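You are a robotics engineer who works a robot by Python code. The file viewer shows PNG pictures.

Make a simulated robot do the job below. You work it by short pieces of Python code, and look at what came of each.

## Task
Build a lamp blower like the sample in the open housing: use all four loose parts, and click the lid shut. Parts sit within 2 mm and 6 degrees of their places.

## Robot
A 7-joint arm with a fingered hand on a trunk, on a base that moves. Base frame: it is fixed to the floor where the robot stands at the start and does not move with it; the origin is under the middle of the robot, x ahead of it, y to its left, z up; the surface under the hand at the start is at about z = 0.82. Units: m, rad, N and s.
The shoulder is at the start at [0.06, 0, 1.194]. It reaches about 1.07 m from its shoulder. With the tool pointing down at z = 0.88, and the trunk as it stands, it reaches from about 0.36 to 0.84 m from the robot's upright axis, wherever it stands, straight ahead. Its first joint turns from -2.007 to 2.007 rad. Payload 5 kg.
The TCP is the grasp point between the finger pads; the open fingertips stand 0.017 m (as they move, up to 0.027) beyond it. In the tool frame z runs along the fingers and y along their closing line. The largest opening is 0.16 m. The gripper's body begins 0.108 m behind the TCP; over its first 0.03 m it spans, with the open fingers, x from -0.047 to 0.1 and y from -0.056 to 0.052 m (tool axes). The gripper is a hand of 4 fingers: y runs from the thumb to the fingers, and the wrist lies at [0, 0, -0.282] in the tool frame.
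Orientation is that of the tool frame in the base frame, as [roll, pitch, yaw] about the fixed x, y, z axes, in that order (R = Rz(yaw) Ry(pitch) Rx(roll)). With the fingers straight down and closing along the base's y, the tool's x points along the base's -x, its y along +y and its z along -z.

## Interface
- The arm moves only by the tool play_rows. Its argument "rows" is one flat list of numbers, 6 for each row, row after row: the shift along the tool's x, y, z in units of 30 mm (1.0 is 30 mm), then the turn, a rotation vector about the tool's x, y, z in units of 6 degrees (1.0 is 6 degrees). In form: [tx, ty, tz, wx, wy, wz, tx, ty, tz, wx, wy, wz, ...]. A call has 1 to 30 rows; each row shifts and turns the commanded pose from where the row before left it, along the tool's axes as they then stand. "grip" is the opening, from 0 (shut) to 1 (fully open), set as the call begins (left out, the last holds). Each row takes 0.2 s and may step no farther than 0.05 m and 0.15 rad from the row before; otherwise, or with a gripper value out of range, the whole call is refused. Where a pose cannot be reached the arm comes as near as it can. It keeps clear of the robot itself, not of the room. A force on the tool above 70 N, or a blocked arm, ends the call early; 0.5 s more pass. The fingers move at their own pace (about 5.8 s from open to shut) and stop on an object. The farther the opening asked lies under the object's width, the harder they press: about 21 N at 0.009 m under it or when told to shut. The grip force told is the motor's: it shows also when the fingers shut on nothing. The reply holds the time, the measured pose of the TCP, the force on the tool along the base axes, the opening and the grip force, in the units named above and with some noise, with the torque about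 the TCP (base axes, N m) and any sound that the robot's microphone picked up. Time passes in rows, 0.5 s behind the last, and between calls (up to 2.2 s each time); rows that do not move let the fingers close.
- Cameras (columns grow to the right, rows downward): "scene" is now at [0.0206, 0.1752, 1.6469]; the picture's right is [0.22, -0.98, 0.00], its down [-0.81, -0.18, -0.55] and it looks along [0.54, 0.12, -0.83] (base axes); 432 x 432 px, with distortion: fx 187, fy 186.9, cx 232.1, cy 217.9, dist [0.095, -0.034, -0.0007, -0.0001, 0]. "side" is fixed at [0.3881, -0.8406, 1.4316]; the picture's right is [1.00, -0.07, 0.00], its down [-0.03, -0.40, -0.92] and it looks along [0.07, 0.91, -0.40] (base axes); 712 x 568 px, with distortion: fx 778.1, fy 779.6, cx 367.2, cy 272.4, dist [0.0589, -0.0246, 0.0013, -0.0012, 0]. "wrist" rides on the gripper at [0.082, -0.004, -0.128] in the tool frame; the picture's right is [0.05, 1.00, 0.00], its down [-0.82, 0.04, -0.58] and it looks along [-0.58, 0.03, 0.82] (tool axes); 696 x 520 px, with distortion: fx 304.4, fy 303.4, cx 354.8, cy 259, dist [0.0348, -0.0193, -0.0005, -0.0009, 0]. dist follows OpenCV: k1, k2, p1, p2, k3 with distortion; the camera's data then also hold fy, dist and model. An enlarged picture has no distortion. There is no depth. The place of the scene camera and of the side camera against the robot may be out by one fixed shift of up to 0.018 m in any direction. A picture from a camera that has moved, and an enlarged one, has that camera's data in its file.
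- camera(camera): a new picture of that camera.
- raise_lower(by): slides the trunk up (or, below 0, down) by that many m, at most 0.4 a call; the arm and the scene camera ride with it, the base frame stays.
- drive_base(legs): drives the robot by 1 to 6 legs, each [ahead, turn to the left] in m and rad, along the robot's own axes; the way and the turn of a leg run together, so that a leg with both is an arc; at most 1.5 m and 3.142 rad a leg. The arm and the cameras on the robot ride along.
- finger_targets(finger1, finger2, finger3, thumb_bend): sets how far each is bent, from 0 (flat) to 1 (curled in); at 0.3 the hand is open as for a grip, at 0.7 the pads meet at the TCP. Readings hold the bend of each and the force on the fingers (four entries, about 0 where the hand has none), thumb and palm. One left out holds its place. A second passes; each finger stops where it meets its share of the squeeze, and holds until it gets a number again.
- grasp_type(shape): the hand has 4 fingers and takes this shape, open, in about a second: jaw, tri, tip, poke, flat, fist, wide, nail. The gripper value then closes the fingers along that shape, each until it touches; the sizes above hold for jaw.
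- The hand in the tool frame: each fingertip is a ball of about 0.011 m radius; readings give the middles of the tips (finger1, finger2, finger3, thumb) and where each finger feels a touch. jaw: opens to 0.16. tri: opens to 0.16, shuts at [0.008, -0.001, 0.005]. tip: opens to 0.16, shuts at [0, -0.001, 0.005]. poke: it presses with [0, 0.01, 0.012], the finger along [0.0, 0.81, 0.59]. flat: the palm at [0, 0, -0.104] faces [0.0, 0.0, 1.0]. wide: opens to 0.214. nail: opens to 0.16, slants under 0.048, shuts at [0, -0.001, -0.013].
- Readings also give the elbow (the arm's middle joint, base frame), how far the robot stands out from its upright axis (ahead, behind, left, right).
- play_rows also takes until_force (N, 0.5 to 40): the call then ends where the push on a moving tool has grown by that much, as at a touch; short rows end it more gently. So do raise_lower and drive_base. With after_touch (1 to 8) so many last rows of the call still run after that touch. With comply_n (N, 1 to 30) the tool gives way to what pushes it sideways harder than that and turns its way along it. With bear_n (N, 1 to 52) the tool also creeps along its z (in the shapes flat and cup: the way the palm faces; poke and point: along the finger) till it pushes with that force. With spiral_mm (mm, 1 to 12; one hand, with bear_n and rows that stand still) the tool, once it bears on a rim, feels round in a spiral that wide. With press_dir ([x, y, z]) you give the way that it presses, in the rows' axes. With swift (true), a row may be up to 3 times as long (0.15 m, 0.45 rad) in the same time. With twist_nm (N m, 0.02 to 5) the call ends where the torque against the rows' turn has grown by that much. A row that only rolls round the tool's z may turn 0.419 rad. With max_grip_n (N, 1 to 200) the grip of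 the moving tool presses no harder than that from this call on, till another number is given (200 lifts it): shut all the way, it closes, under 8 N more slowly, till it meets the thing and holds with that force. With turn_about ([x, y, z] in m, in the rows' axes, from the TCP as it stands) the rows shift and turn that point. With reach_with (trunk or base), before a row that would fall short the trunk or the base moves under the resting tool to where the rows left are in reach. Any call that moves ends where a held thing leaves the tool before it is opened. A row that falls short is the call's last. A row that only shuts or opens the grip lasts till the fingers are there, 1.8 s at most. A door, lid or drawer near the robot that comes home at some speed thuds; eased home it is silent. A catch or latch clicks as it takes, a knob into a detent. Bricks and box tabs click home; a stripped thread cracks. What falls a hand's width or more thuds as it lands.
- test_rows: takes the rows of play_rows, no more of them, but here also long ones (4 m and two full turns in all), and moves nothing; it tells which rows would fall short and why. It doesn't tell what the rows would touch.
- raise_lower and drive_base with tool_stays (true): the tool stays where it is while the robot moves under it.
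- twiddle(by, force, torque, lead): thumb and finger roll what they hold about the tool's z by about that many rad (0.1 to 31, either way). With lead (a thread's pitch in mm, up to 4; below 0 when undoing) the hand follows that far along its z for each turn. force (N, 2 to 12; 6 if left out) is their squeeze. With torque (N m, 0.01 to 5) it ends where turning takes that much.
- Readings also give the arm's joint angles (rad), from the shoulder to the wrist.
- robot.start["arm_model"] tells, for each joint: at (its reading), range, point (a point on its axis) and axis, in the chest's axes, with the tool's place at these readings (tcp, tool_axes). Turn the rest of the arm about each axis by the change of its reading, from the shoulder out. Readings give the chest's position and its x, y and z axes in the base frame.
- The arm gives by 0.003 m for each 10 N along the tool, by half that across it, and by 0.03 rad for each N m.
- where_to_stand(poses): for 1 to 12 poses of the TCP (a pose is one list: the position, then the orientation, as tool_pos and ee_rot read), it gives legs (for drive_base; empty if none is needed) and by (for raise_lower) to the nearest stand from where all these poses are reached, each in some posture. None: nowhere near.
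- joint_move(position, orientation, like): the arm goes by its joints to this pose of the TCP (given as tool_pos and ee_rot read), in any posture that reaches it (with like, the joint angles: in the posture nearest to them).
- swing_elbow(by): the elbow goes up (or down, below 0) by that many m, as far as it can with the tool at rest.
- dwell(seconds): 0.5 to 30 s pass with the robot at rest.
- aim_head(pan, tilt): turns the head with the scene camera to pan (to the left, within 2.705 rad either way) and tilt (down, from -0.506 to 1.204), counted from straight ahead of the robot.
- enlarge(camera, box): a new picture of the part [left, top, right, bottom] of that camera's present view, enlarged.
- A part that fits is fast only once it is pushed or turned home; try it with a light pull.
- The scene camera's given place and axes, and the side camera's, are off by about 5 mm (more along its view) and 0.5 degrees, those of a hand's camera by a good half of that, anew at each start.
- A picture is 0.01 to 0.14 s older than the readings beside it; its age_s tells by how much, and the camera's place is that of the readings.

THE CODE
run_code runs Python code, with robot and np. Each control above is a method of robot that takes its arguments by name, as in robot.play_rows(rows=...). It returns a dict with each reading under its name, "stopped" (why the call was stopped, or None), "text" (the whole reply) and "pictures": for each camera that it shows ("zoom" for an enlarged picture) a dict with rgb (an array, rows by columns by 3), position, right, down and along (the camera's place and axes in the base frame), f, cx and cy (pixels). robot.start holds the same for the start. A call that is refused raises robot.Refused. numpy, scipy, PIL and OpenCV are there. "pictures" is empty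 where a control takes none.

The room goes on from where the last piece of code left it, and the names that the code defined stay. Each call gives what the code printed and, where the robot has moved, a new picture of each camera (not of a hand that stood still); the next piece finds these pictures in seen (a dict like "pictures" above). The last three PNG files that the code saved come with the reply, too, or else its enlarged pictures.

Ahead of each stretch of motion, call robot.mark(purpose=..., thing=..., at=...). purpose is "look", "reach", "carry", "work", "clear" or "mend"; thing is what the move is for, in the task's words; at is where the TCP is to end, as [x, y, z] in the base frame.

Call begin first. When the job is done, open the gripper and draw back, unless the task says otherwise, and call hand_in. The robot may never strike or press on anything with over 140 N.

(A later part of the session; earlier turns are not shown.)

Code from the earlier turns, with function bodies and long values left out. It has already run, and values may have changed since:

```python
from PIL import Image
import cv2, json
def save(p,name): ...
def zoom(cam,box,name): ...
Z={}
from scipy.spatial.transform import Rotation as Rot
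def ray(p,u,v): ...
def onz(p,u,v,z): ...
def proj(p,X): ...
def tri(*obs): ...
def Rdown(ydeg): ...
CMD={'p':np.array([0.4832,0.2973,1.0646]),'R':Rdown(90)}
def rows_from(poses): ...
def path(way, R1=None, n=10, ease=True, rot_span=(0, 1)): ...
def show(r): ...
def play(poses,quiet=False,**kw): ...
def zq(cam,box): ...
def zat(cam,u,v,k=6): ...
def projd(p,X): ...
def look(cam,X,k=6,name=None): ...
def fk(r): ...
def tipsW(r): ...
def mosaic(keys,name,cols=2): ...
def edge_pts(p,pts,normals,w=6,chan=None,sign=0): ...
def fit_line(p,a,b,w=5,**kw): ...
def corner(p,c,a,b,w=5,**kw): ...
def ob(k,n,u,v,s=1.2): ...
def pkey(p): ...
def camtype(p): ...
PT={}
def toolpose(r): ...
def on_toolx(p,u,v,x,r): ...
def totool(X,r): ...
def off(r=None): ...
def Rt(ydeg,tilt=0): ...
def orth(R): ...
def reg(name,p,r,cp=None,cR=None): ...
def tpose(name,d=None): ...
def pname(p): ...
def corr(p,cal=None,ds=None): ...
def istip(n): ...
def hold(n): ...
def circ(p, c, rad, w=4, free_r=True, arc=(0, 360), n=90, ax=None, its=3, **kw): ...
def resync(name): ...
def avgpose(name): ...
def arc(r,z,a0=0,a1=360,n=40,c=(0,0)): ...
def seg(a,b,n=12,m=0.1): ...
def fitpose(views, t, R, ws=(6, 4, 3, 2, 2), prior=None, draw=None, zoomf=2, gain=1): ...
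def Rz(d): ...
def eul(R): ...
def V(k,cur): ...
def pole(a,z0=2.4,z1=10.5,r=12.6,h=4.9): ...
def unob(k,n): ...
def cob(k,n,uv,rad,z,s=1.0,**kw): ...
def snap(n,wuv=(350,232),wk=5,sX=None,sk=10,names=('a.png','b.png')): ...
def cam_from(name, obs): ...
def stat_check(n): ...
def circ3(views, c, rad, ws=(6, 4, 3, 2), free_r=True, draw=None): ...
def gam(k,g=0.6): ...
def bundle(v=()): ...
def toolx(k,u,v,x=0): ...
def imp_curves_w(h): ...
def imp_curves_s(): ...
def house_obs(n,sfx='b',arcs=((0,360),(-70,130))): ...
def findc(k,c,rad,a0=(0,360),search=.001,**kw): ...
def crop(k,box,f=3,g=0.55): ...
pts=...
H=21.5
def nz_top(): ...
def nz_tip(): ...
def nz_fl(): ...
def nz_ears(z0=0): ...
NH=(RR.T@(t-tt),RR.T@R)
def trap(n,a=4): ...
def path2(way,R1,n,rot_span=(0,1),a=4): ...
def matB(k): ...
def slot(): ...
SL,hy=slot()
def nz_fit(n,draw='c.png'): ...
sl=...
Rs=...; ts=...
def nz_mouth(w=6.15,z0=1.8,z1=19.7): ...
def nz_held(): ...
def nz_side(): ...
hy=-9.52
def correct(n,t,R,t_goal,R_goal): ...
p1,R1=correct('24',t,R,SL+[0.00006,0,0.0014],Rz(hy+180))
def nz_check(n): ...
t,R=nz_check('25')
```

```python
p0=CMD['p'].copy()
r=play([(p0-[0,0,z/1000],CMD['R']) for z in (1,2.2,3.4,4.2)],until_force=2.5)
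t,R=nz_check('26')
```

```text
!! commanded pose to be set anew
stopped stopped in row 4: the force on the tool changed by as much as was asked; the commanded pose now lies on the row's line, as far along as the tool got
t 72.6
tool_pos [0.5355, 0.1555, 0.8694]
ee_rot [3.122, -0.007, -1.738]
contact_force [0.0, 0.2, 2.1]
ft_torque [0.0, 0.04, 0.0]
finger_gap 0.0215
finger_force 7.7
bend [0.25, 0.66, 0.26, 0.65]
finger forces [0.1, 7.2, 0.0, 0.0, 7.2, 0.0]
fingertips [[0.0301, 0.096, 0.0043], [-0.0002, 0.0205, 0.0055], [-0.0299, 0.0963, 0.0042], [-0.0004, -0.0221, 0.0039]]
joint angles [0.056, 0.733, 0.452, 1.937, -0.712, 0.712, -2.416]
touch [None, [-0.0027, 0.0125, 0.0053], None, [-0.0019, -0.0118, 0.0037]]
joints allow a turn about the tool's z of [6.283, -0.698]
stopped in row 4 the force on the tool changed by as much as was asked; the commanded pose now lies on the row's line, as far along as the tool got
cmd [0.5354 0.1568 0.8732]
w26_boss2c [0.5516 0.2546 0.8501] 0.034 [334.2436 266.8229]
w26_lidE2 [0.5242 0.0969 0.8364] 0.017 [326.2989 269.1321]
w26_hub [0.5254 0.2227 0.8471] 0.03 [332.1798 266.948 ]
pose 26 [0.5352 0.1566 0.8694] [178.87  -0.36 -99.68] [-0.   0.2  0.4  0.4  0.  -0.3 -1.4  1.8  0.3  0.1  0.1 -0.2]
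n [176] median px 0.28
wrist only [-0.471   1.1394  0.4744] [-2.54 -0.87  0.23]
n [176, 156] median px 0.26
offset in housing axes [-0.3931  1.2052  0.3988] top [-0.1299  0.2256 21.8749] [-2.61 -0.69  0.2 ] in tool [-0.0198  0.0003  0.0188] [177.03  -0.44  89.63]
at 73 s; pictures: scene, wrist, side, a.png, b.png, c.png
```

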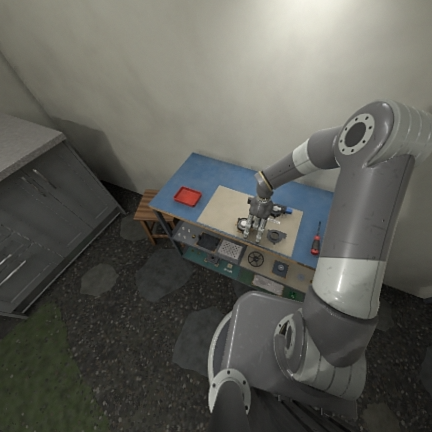

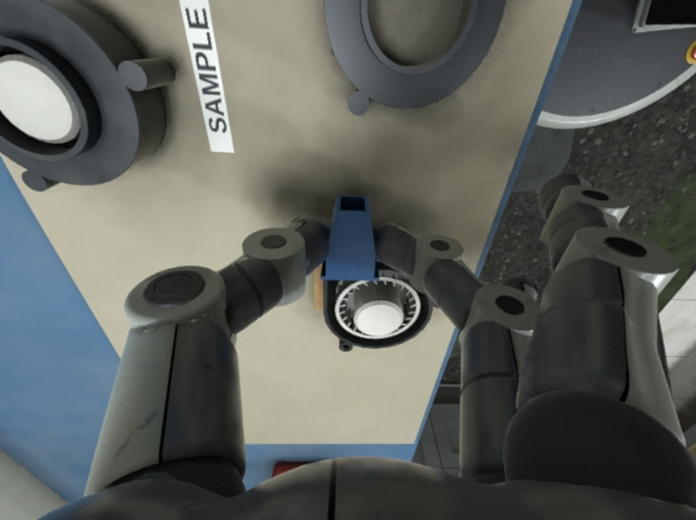

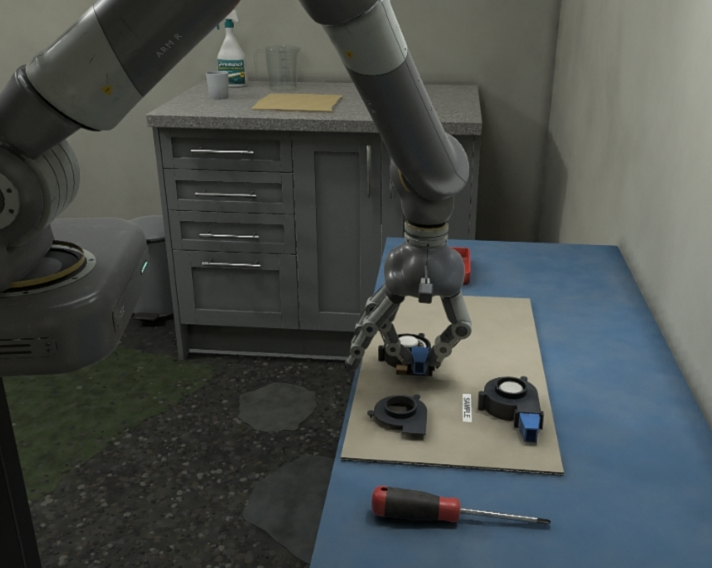

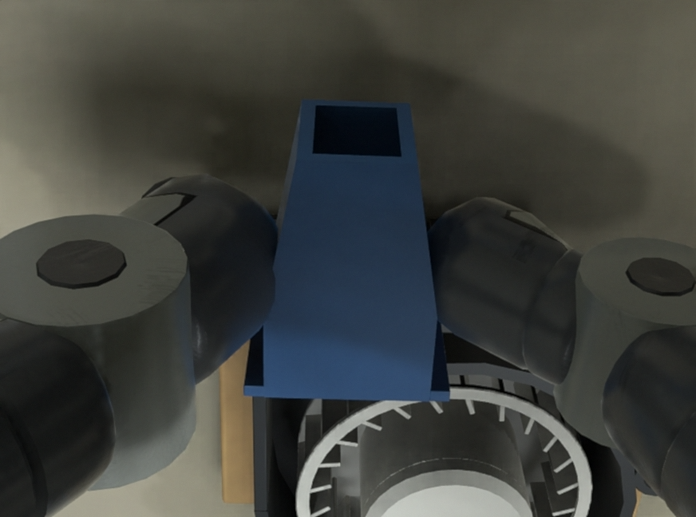

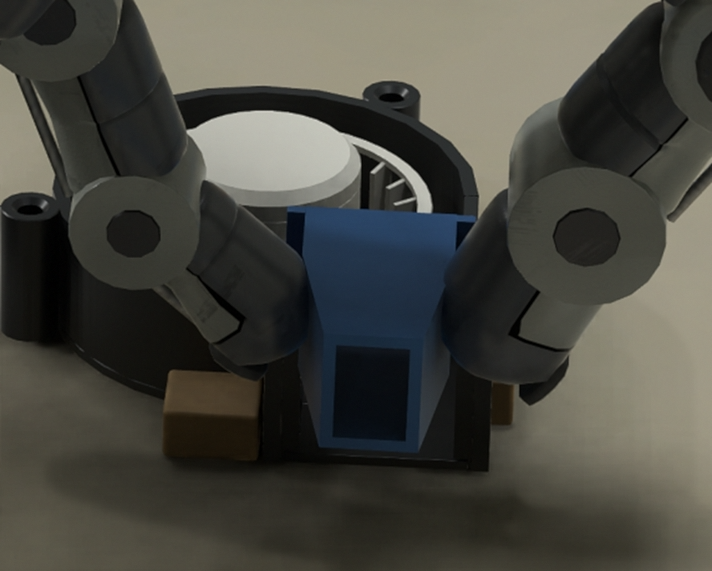

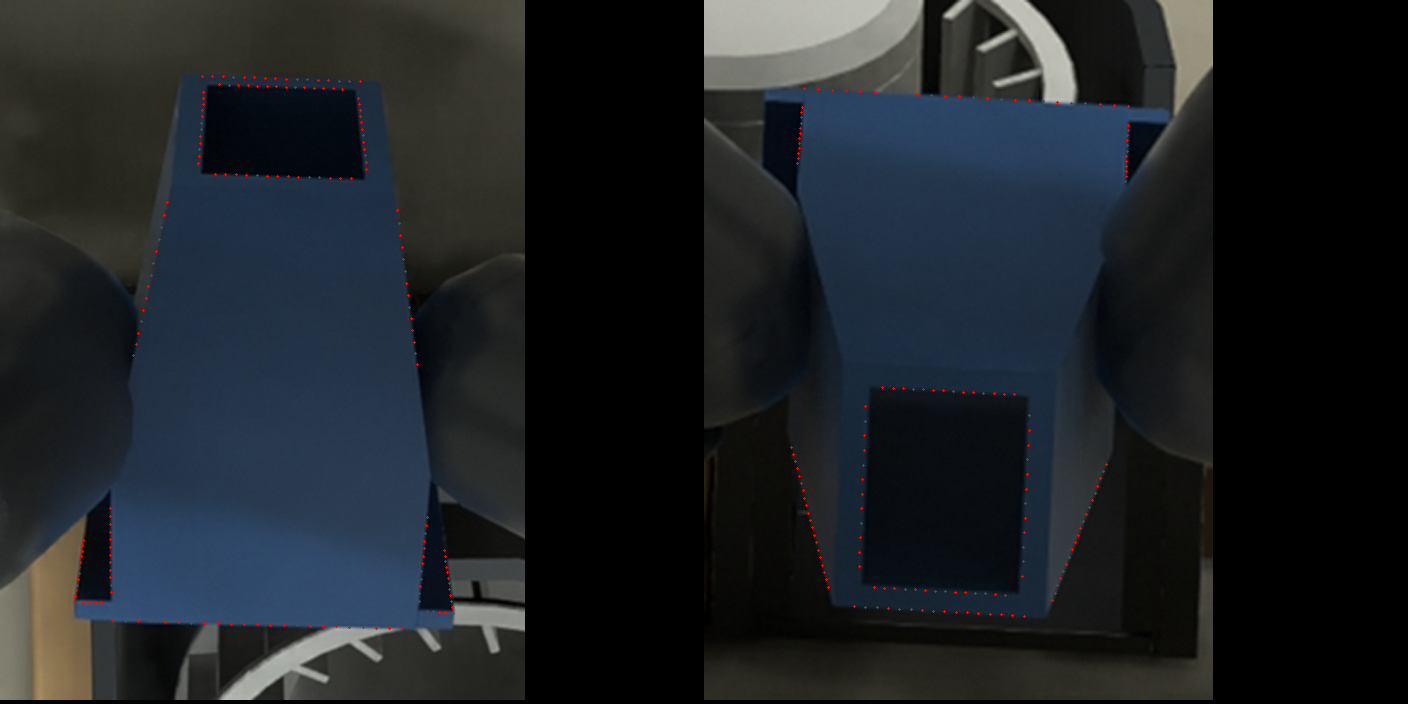

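```python
def avgz(cam,X,k,n=4):
    zs=[look(cam,X,k) for _ in range(n)]; z=dict(zs[0]); z['rgb']=np.mean([np.asarray(a['rgb'],float) for a in zs],0); return z
Z['s26b']=avgz('side',SL+[0,-.006,-.003],18)
im=crop('s26b',(0,0,712,571),2,0.45); q=corr(Z['s26b'])
def dot(im,q,X,f,col,o=(0,0)):
    for u in np.atleast_2d((proj(q,X)-o+.5)*f-.5): cv2.circle(im,(int(round(u[0])),int(round(u[1]))),2,col,-1)
for s in(-1,1):
    dot(im,q,SL+np.array([[s*13.03,-4.7,0],[s*16.15,-5.65,0],[s*18.85,-5.65,0],[s*13.03,-4.7,-10],[s*13.03,-4.7,-20]])@Rz(hy).T/1000,2,(255,255,0))
    dot(im,q,t+np.array([[s*12.55,15.1,0],[s*12.55,1.8,0],[s*15.6,1.8,0],[s*15.6,0,H]])@R.T/1000,2,(255,0,0))
Image.fromarray(im).save('a.png')
Z['w26b']=avgz('wrist',SL+[0,0,.008],8)
im=crop('w26b',(0,0,696,517),2,0.45); q=corr(Z['w26b'])
for s in(-1,1):
    dot(im,q,SL+np.array([[s*13.03,-4.7,0],[s*16.15,-5.65,0],[s*18.85,-5.65,0],[s*18.85,3,0],[s*16.15,3,0],[13.03,30,0],[15.3,30,0]])@Rz(hy).T/1000,2,(255,255,0))
    dot(im,q,t+np.array([[s*12.55,15.1,0],[s*12.55,1.8,0],[s*15.6,1.8,0],[s*15.6,0,H]])@R.T/1000,2,(255,0,0))
Image.fromarray(im).save('b.png')
```

```text
at 73 s; pictures: a.png, b.png
```

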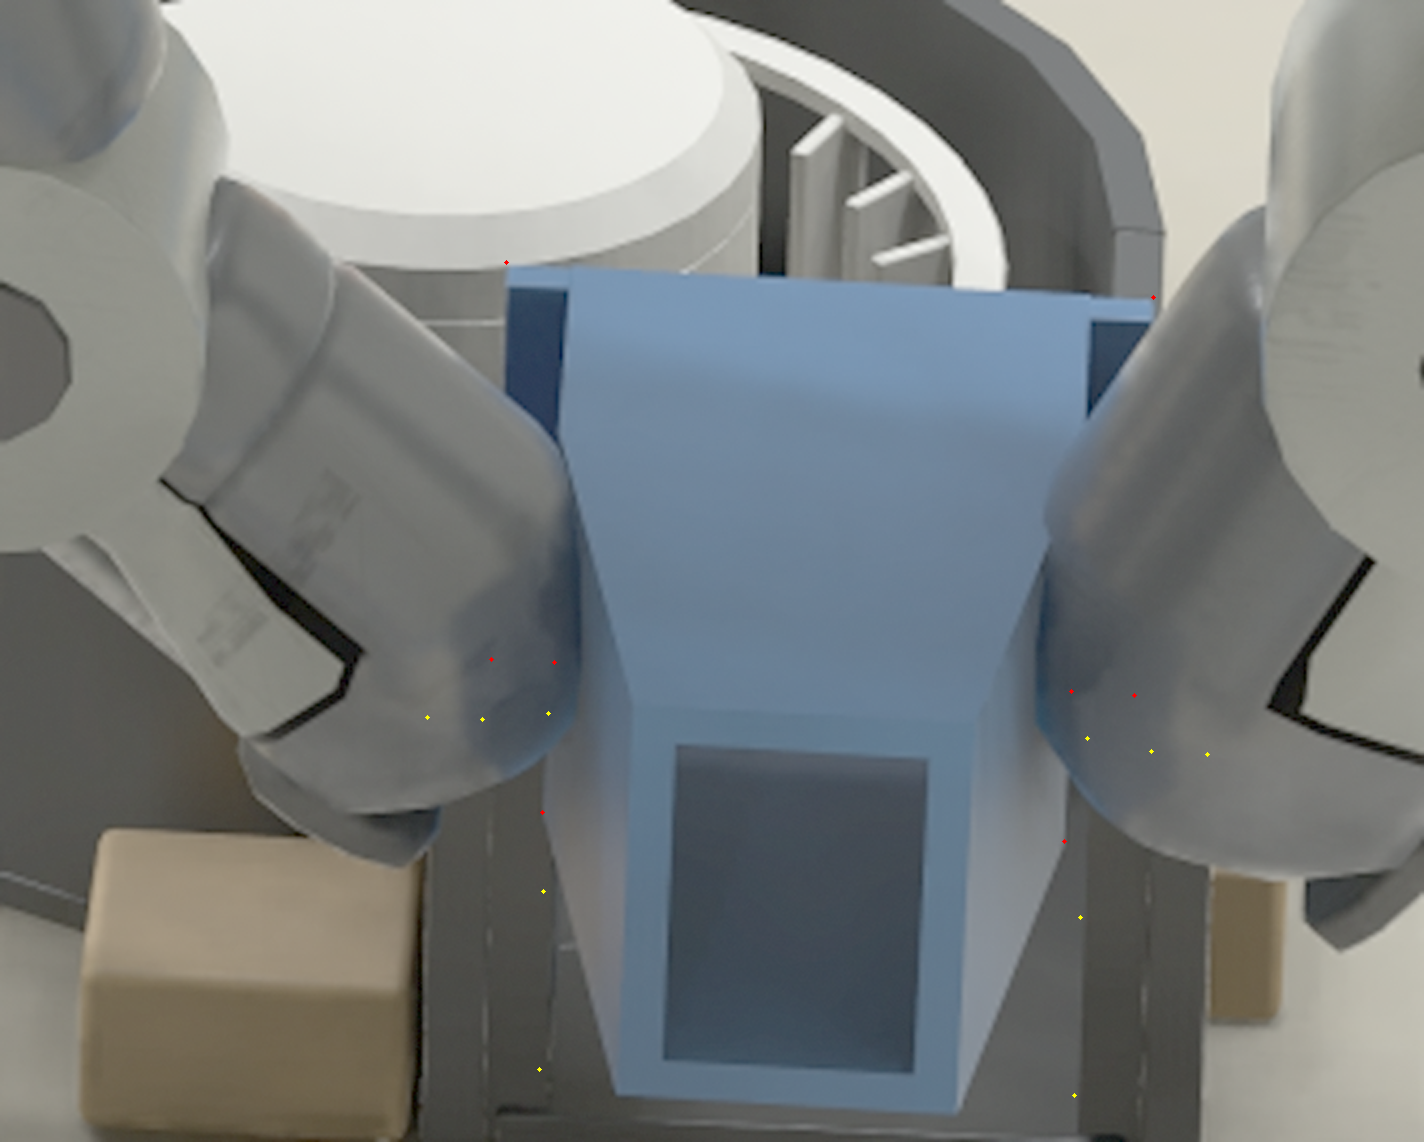

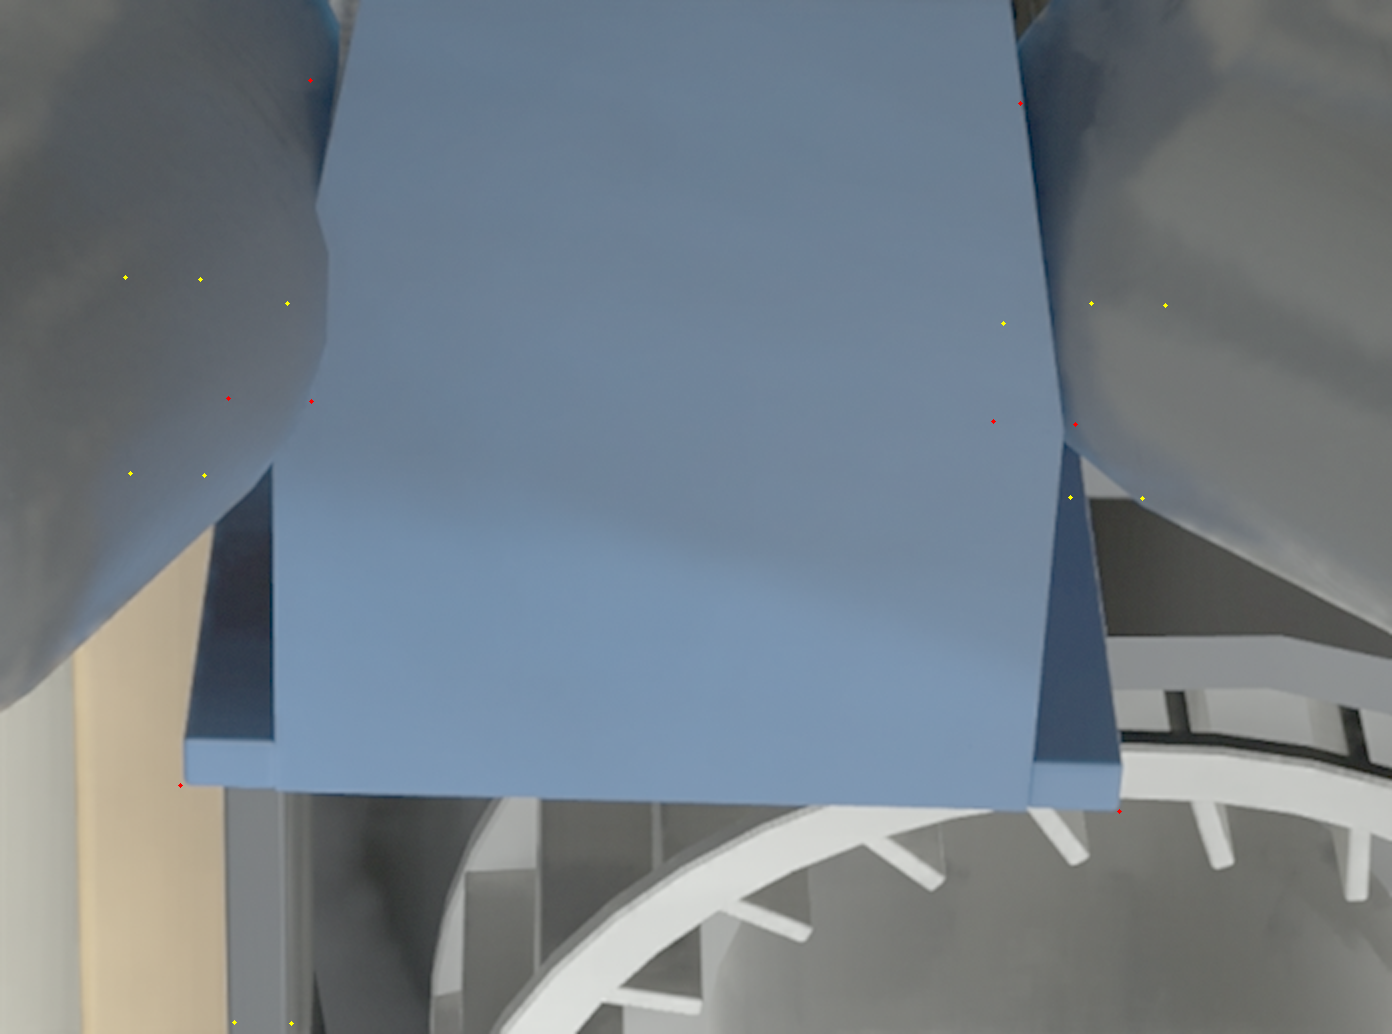

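```python
CMD['p']=CMD['p']-[0,0,0.0024]
SL=SL+Rz(hy)@[0.0003,0,0]
robot.mark(purpose='mend',thing='nozzle',at=[0.5355,0.1555,0.8705])
r=play(path([CMD['p']+[0,0,0.0013],CMD['p']+Rz(hy)@[0.0005,-0.0004,0.0013]],n=2,ease=False))
NH=(np.array([-0.0195,0.0001,0.0193]),Rot.from_euler('xyz',[178.3,-0.9,89.7],degrees=True).as_matrix())
t,R=nz_check('27')
```

```text
stopped None
t 73.2
tool_pos [0.5337, 0.155, 0.8708]
ee_rot [3.122, -0.007, -1.738]
contact_force [0.4, -0.1, -0.1]
ft_torque [-0.03, -0.04, 0.0]
finger_gap 0.0215
finger_force 8.4
bend [0.25, 0.66, 0.26, 0.65]
finger forces [0.0, 6.9, 0.1, 0.0, 7.0, 0.1]
fingertips [[0.0301, 0.096, 0.0043], [-0.0002, 0.0205, 0.0055], [-0.0299, 0.0963, 0.0042], [-0.0004, -0.0221, 0.0039]]
joint angles [0.059, 0.731, 0.454, 1.937, -0.712, 0.712, -2.417]
touch [None, [-0.0024, 0.0124, 0.0048], None, [-0.0022, -0.0118, 0.0034]]
joints allow a turn about the tool's z of [6.283, -0.698]
cmd [0.5358 0.1564 0.8721]
w27_boss2c [0.5509 0.255  0.8501] 0.032 [325.601  266.2344]
w27_lidE2 [0.5236 0.097  0.8364] 0.018 [312.5936 268.6635]
w27_hub [0.5247 0.2231 0.8471] 0.01 [328.7128 267.6067]
pose 27 [0.5355 0.1556 0.8704] [178.9   -0.44 -99.66] [-0.3  0.2  0.6  0.4 -0.2 -0.4 -0.1  1.4 -0.2  0.   0.  -0.6]
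n [176] median px 0.3
wrist only [-0.099  -0.3034  0.492 ] [-0.33 -0.01  0.1 ]
n [176, 156] median px 0.25
offset in housing axes [-0.15   -0.2199  0.4014] top [-0.0848 -0.3735 21.9007] [-0.41 -0.17  0.06] in tool [-0.0193  0.0001  0.0198] [179.16  -0.93  89.8 ]
at 73 s; pictures: scene, wrist, side, a.png, b.png, c.png
```

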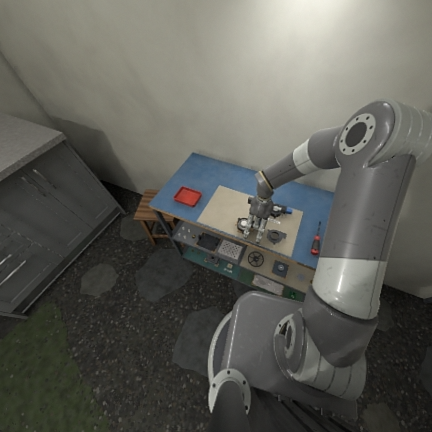

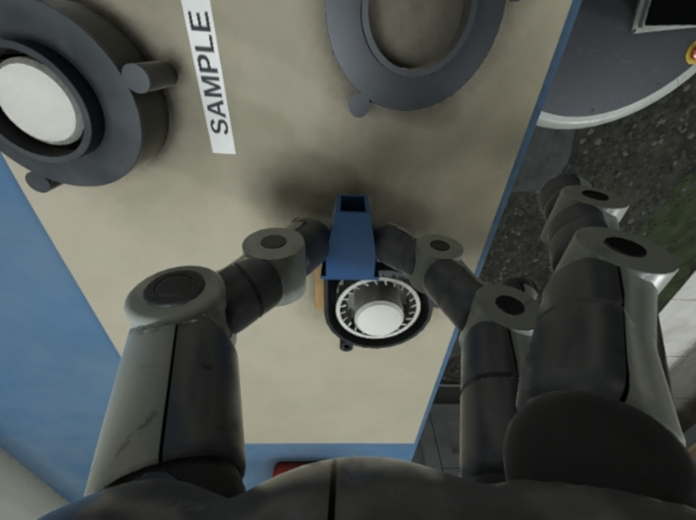

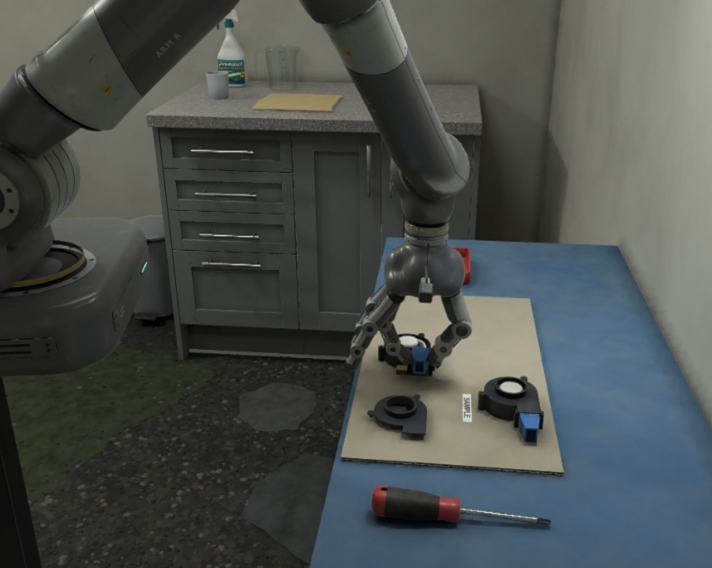

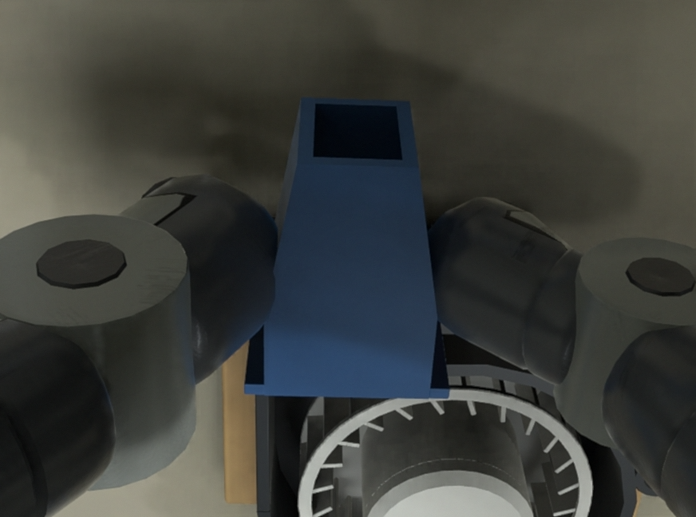

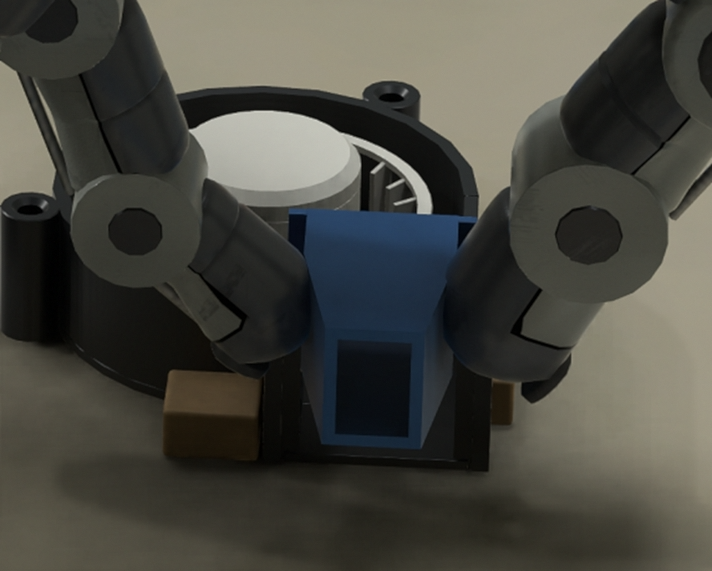

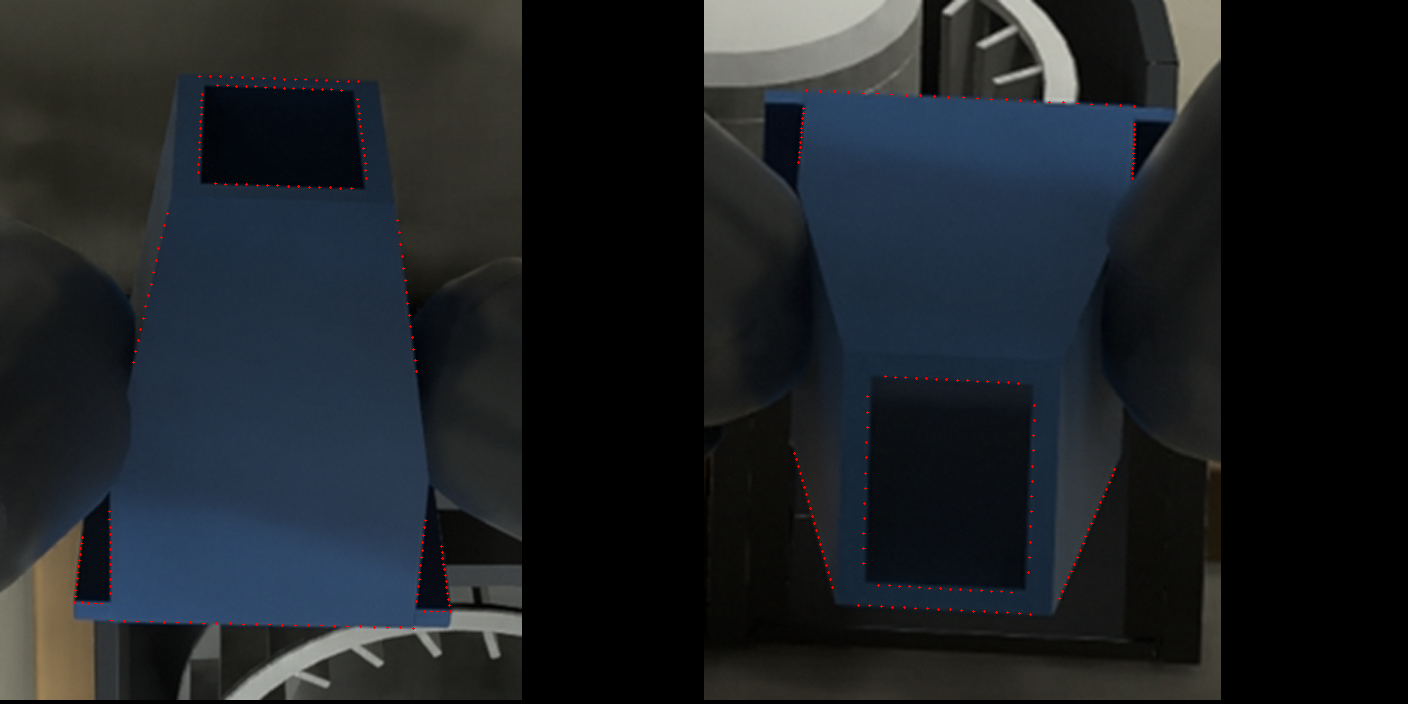

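```python
Z['s27b']=avgz('side',SL+[0,-.006,-.008],18)
p=Z['s27b'];q=corr(p)
Rh=Rz(hy)
def lat(q,E,y):  # lateral place of image points lying in the housing plane y
    out=[]
    for u,v in E:
        o,d=ray(q,u,v); o=Rh.T@(o-SL)*1000; d=Rh.T@d; out.append((o+d*(y-o[1])/d[1])[0])
    return np.array(out)
pg=Z[gam('s27b',0.5)]
for nm,x,y,z0,z1 in [('ribL',-13,-4.7,-20,-13),('ribR',13,-4.7,-20,-11),('outL',-18.85,-5.65,-20,-10),('outR',18.85,-5.65,-23,-16),('kinkL',-12.7,-15.3,0.8,2.5),('kinkR',12.4,-15.3,0.8,3)]:
    uv=proj(q,SL+np.array([[x,y,z] for z in np.linspace(z0,z1,12)])@Rh.T/1000)
    E,s=edge_pts(pg,uv,[np.array([1.,0])]*12,6); print(nm,np.median(lat(q,E,y)).round(2),np.std(lat(q,E,y)).round(2))
Image.fromarray(crop('s27b',(140,230,660,560),2.7,0.45)).save('a.png')
```

```text
ribL -12.79 0.16
ribR 12.95 0.03
outL -19.08 0.05
outR 18.89 0.03
kinkL -12.65 0.01
kinkR 12.36 0.03
at 73 s; pictures: a.png
```

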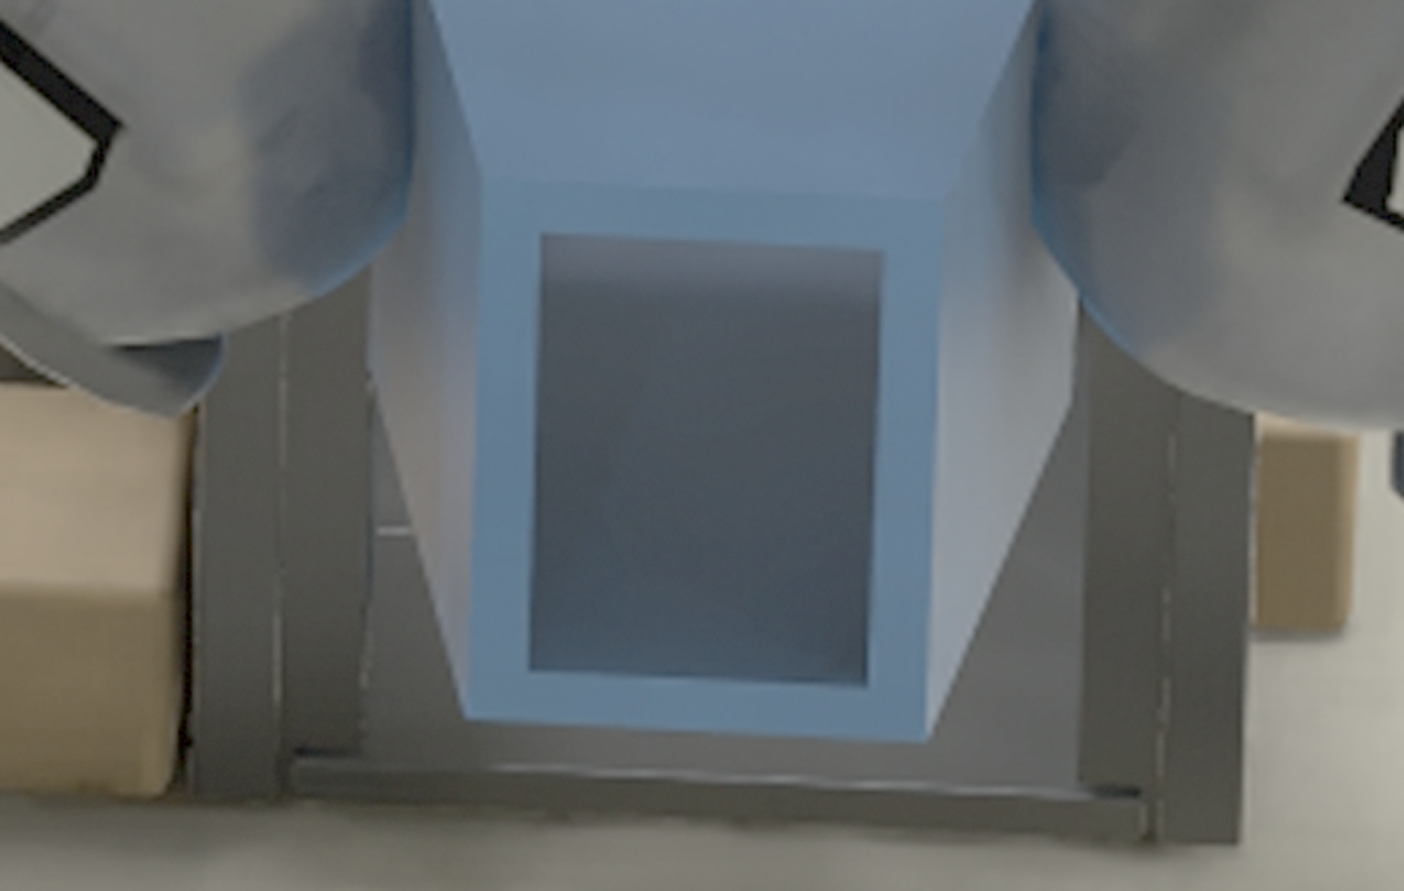

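```python
robot.mark(purpose='carry',thing='nozzle',at=[0.5355,0.1555,0.848])
p0=CMD['p']+Rz(hy)@[0.0003,0.0,0]
r=play([(p0-[0,0,z/1000],CMD['R']) for z in (0.2,1.0,2.0,3.2,4.5)],until_force=2.5)
NH=(np.array([-0.0193,0.0001,0.0197]),Rot.from_euler('xyz',[179,-0.9,89.8],degrees=True).as_matrix())
t,R=nz_check('28')
```

```text
stopped None
t 74.6
tool_pos [0.5355, 0.1557, 0.866]
ee_rot [3.122, -0.007, -1.738]
contact_force [1.0, 0.3, -0.3]
ft_torque [0.01, 0.01, 0.03]
finger_gap 0.0215
finger_force 8.4
bend [0.25, 0.66, 0.26, 0.65]
finger forces [0.0, 7.1, 0.0, 0.0, 6.9, 0.0]
fingertips [[0.0301, 0.096, 0.0043], [-0.0002, 0.0205, 0.0055], [-0.0299, 0.0963, 0.0042], [-0.0004, -0.0221, 0.0039]]
joint angles [0.054, 0.74, 0.449, 1.936, -0.716, 0.705, -2.41]
touch [None, [-0.0028, 0.0118, 0.0049], None, [-0.0018, -0.0123, 0.0037]]
joints allow a turn about the tool's z of [6.283, -0.698]
cmd [0.5361 0.1563 0.8676]
w28_boss2c [0.5508 0.255  0.8501] 0.033 [345.1412 265.9238]
w28_lidE2 [0.5236 0.0974 0.8364] 0.018 [334.6389 272.2156]
w28_hub [0.5248 0.2232 0.8471] 0.043 [340.7537 267.6296]
pose 28 [0.5357 0.156  0.866 ] [178.83  -0.39 -99.65] [-0.9  0.1  0.6  0.2  0.4 -0.1 -0.1  0.7  0.4  0.1  0.1 -0.8]
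n [176] median px 0.27
wrist only [-0.1036  0.0709 -3.8047] [-0.35 -0.43  0.09]
n [176, 156] median px 0.27
offset in housing axes [ 0.0587 -0.0831 -3.5238] top [ 0.084  -0.2049 17.9758] [-0.32 -0.07  0.09] in tool [-0.0191  0.0001  0.0193] [179.29  -1.1   89.78]
at 75 s; pictures: scene, wrist, side, a.png, b.png, c.png
```

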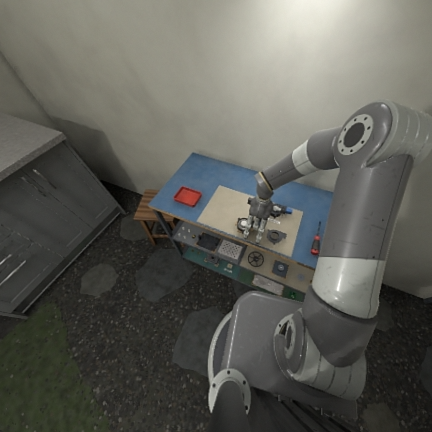

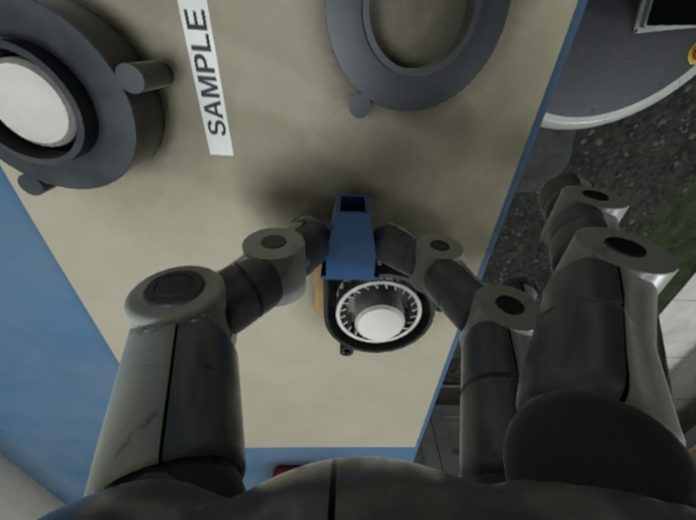

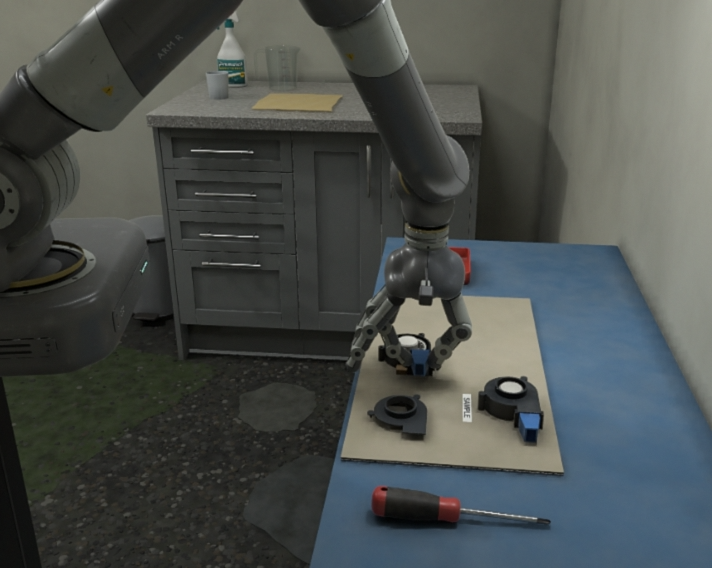

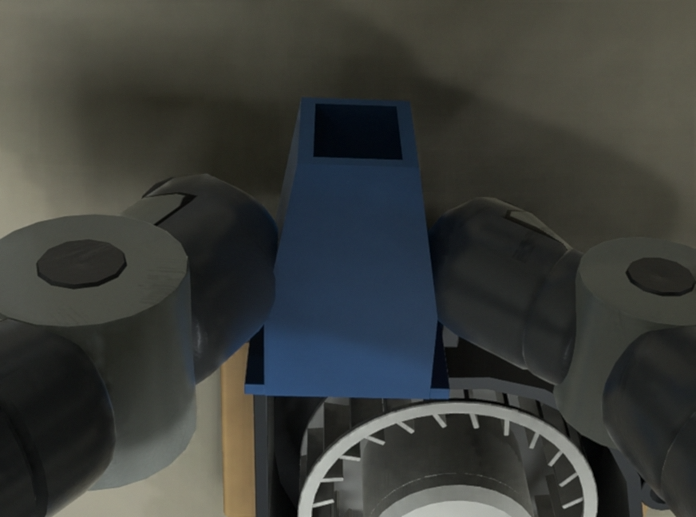

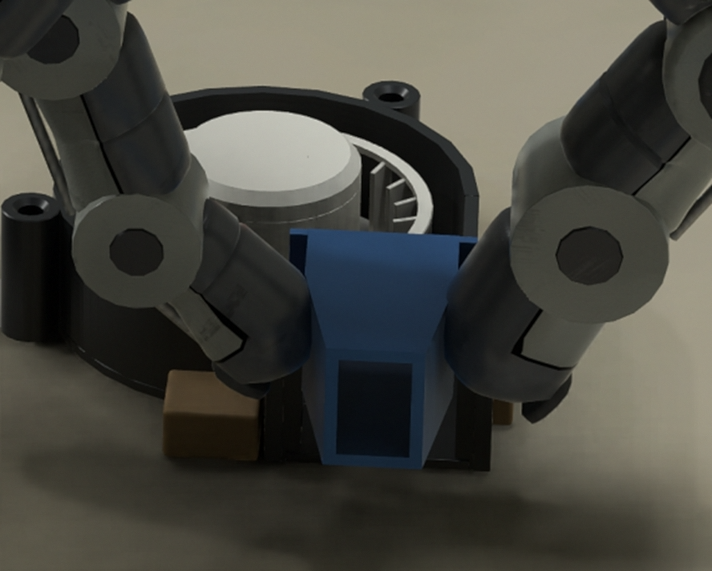

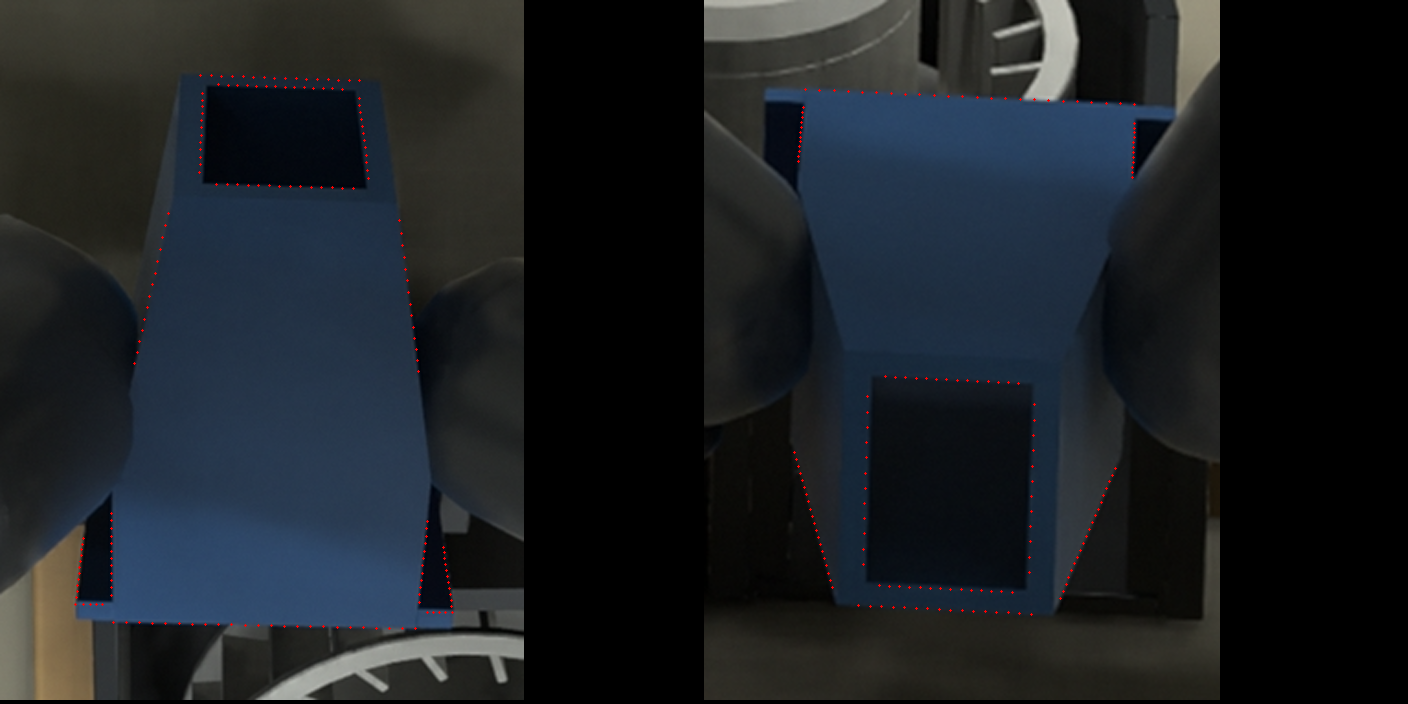

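```python
p0=CMD['p'].copy()
r=play([(p0-[0,0,z/1000],CMD['R']) for z in (1.5,3.5,6,8.5,11,13.3,15.2,16.7,17.9,18.8)],until_force=3)
t,R=nz_check('29')
```

```text
stopped None
t 77.0
tool_pos [0.5353, 0.1557, 0.8474]
ee_rot [3.122, -0.007, -1.738]
contact_force [-1.0, -0.7, 2.2]
ft_torque [0.03, 0.02, -0.02]
finger_gap 0.0215
finger_force 8.2
bend [0.25, 0.66, 0.26, 0.65]
finger forces [0.0, 7.0, 0.1, 0.0, 7.0, 0.0]
fingertips [[0.0301, 0.096, 0.0043], [-0.0002, 0.0205, 0.0055], [-0.0299, 0.0963, 0.0042], [-0.0004, -0.0221, 0.0039]]
joint angles [0.038, 0.777, 0.426, 1.929, -0.73, 0.668, -2.381]
touch [None, [-0.0027, 0.0123, 0.0055], None, [-0.0015, -0.0121, 0.0041]]
joints allow a turn about the tool's z of [6.283, -0.873]
cmd [0.5361 0.1563 0.8488]
w29_boss2c [0.5505 0.2556 0.8501] 0.034 [350.1947 273.3416]
w29_lidE2 [0.5232 0.0974 0.8364] 0.017 [342.8183 271.4856]
w29_hub [0.5244 0.2235 0.8471] 0.047 [348.1527 271.1992]
pose 29 [0.5355 0.1558 0.8475] [178.86  -0.39 -99.66] [-1.  -0.2  0.4  0.3  0.4 -0.   0.7  0.8 -0.3 -0.1  0.1 -0.9]
n [159] median px 0.26
wrist only [ -0.1696   0.4074 -21.4464] [-2.33  0.01  0.18]
n [158, 151] median px 0.27
offset in housing axes [ -0.0788   0.379  -21.4996] top [-0.1274 -0.4482 -0.0156] [-2.2   0.13  0.1 ] in tool [-0.0197  0.0001  0.0188] [177.41  -1.28  89.77]
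at 77 s; pictures: scene, wrist, side, a.png, b.png, c.png
```

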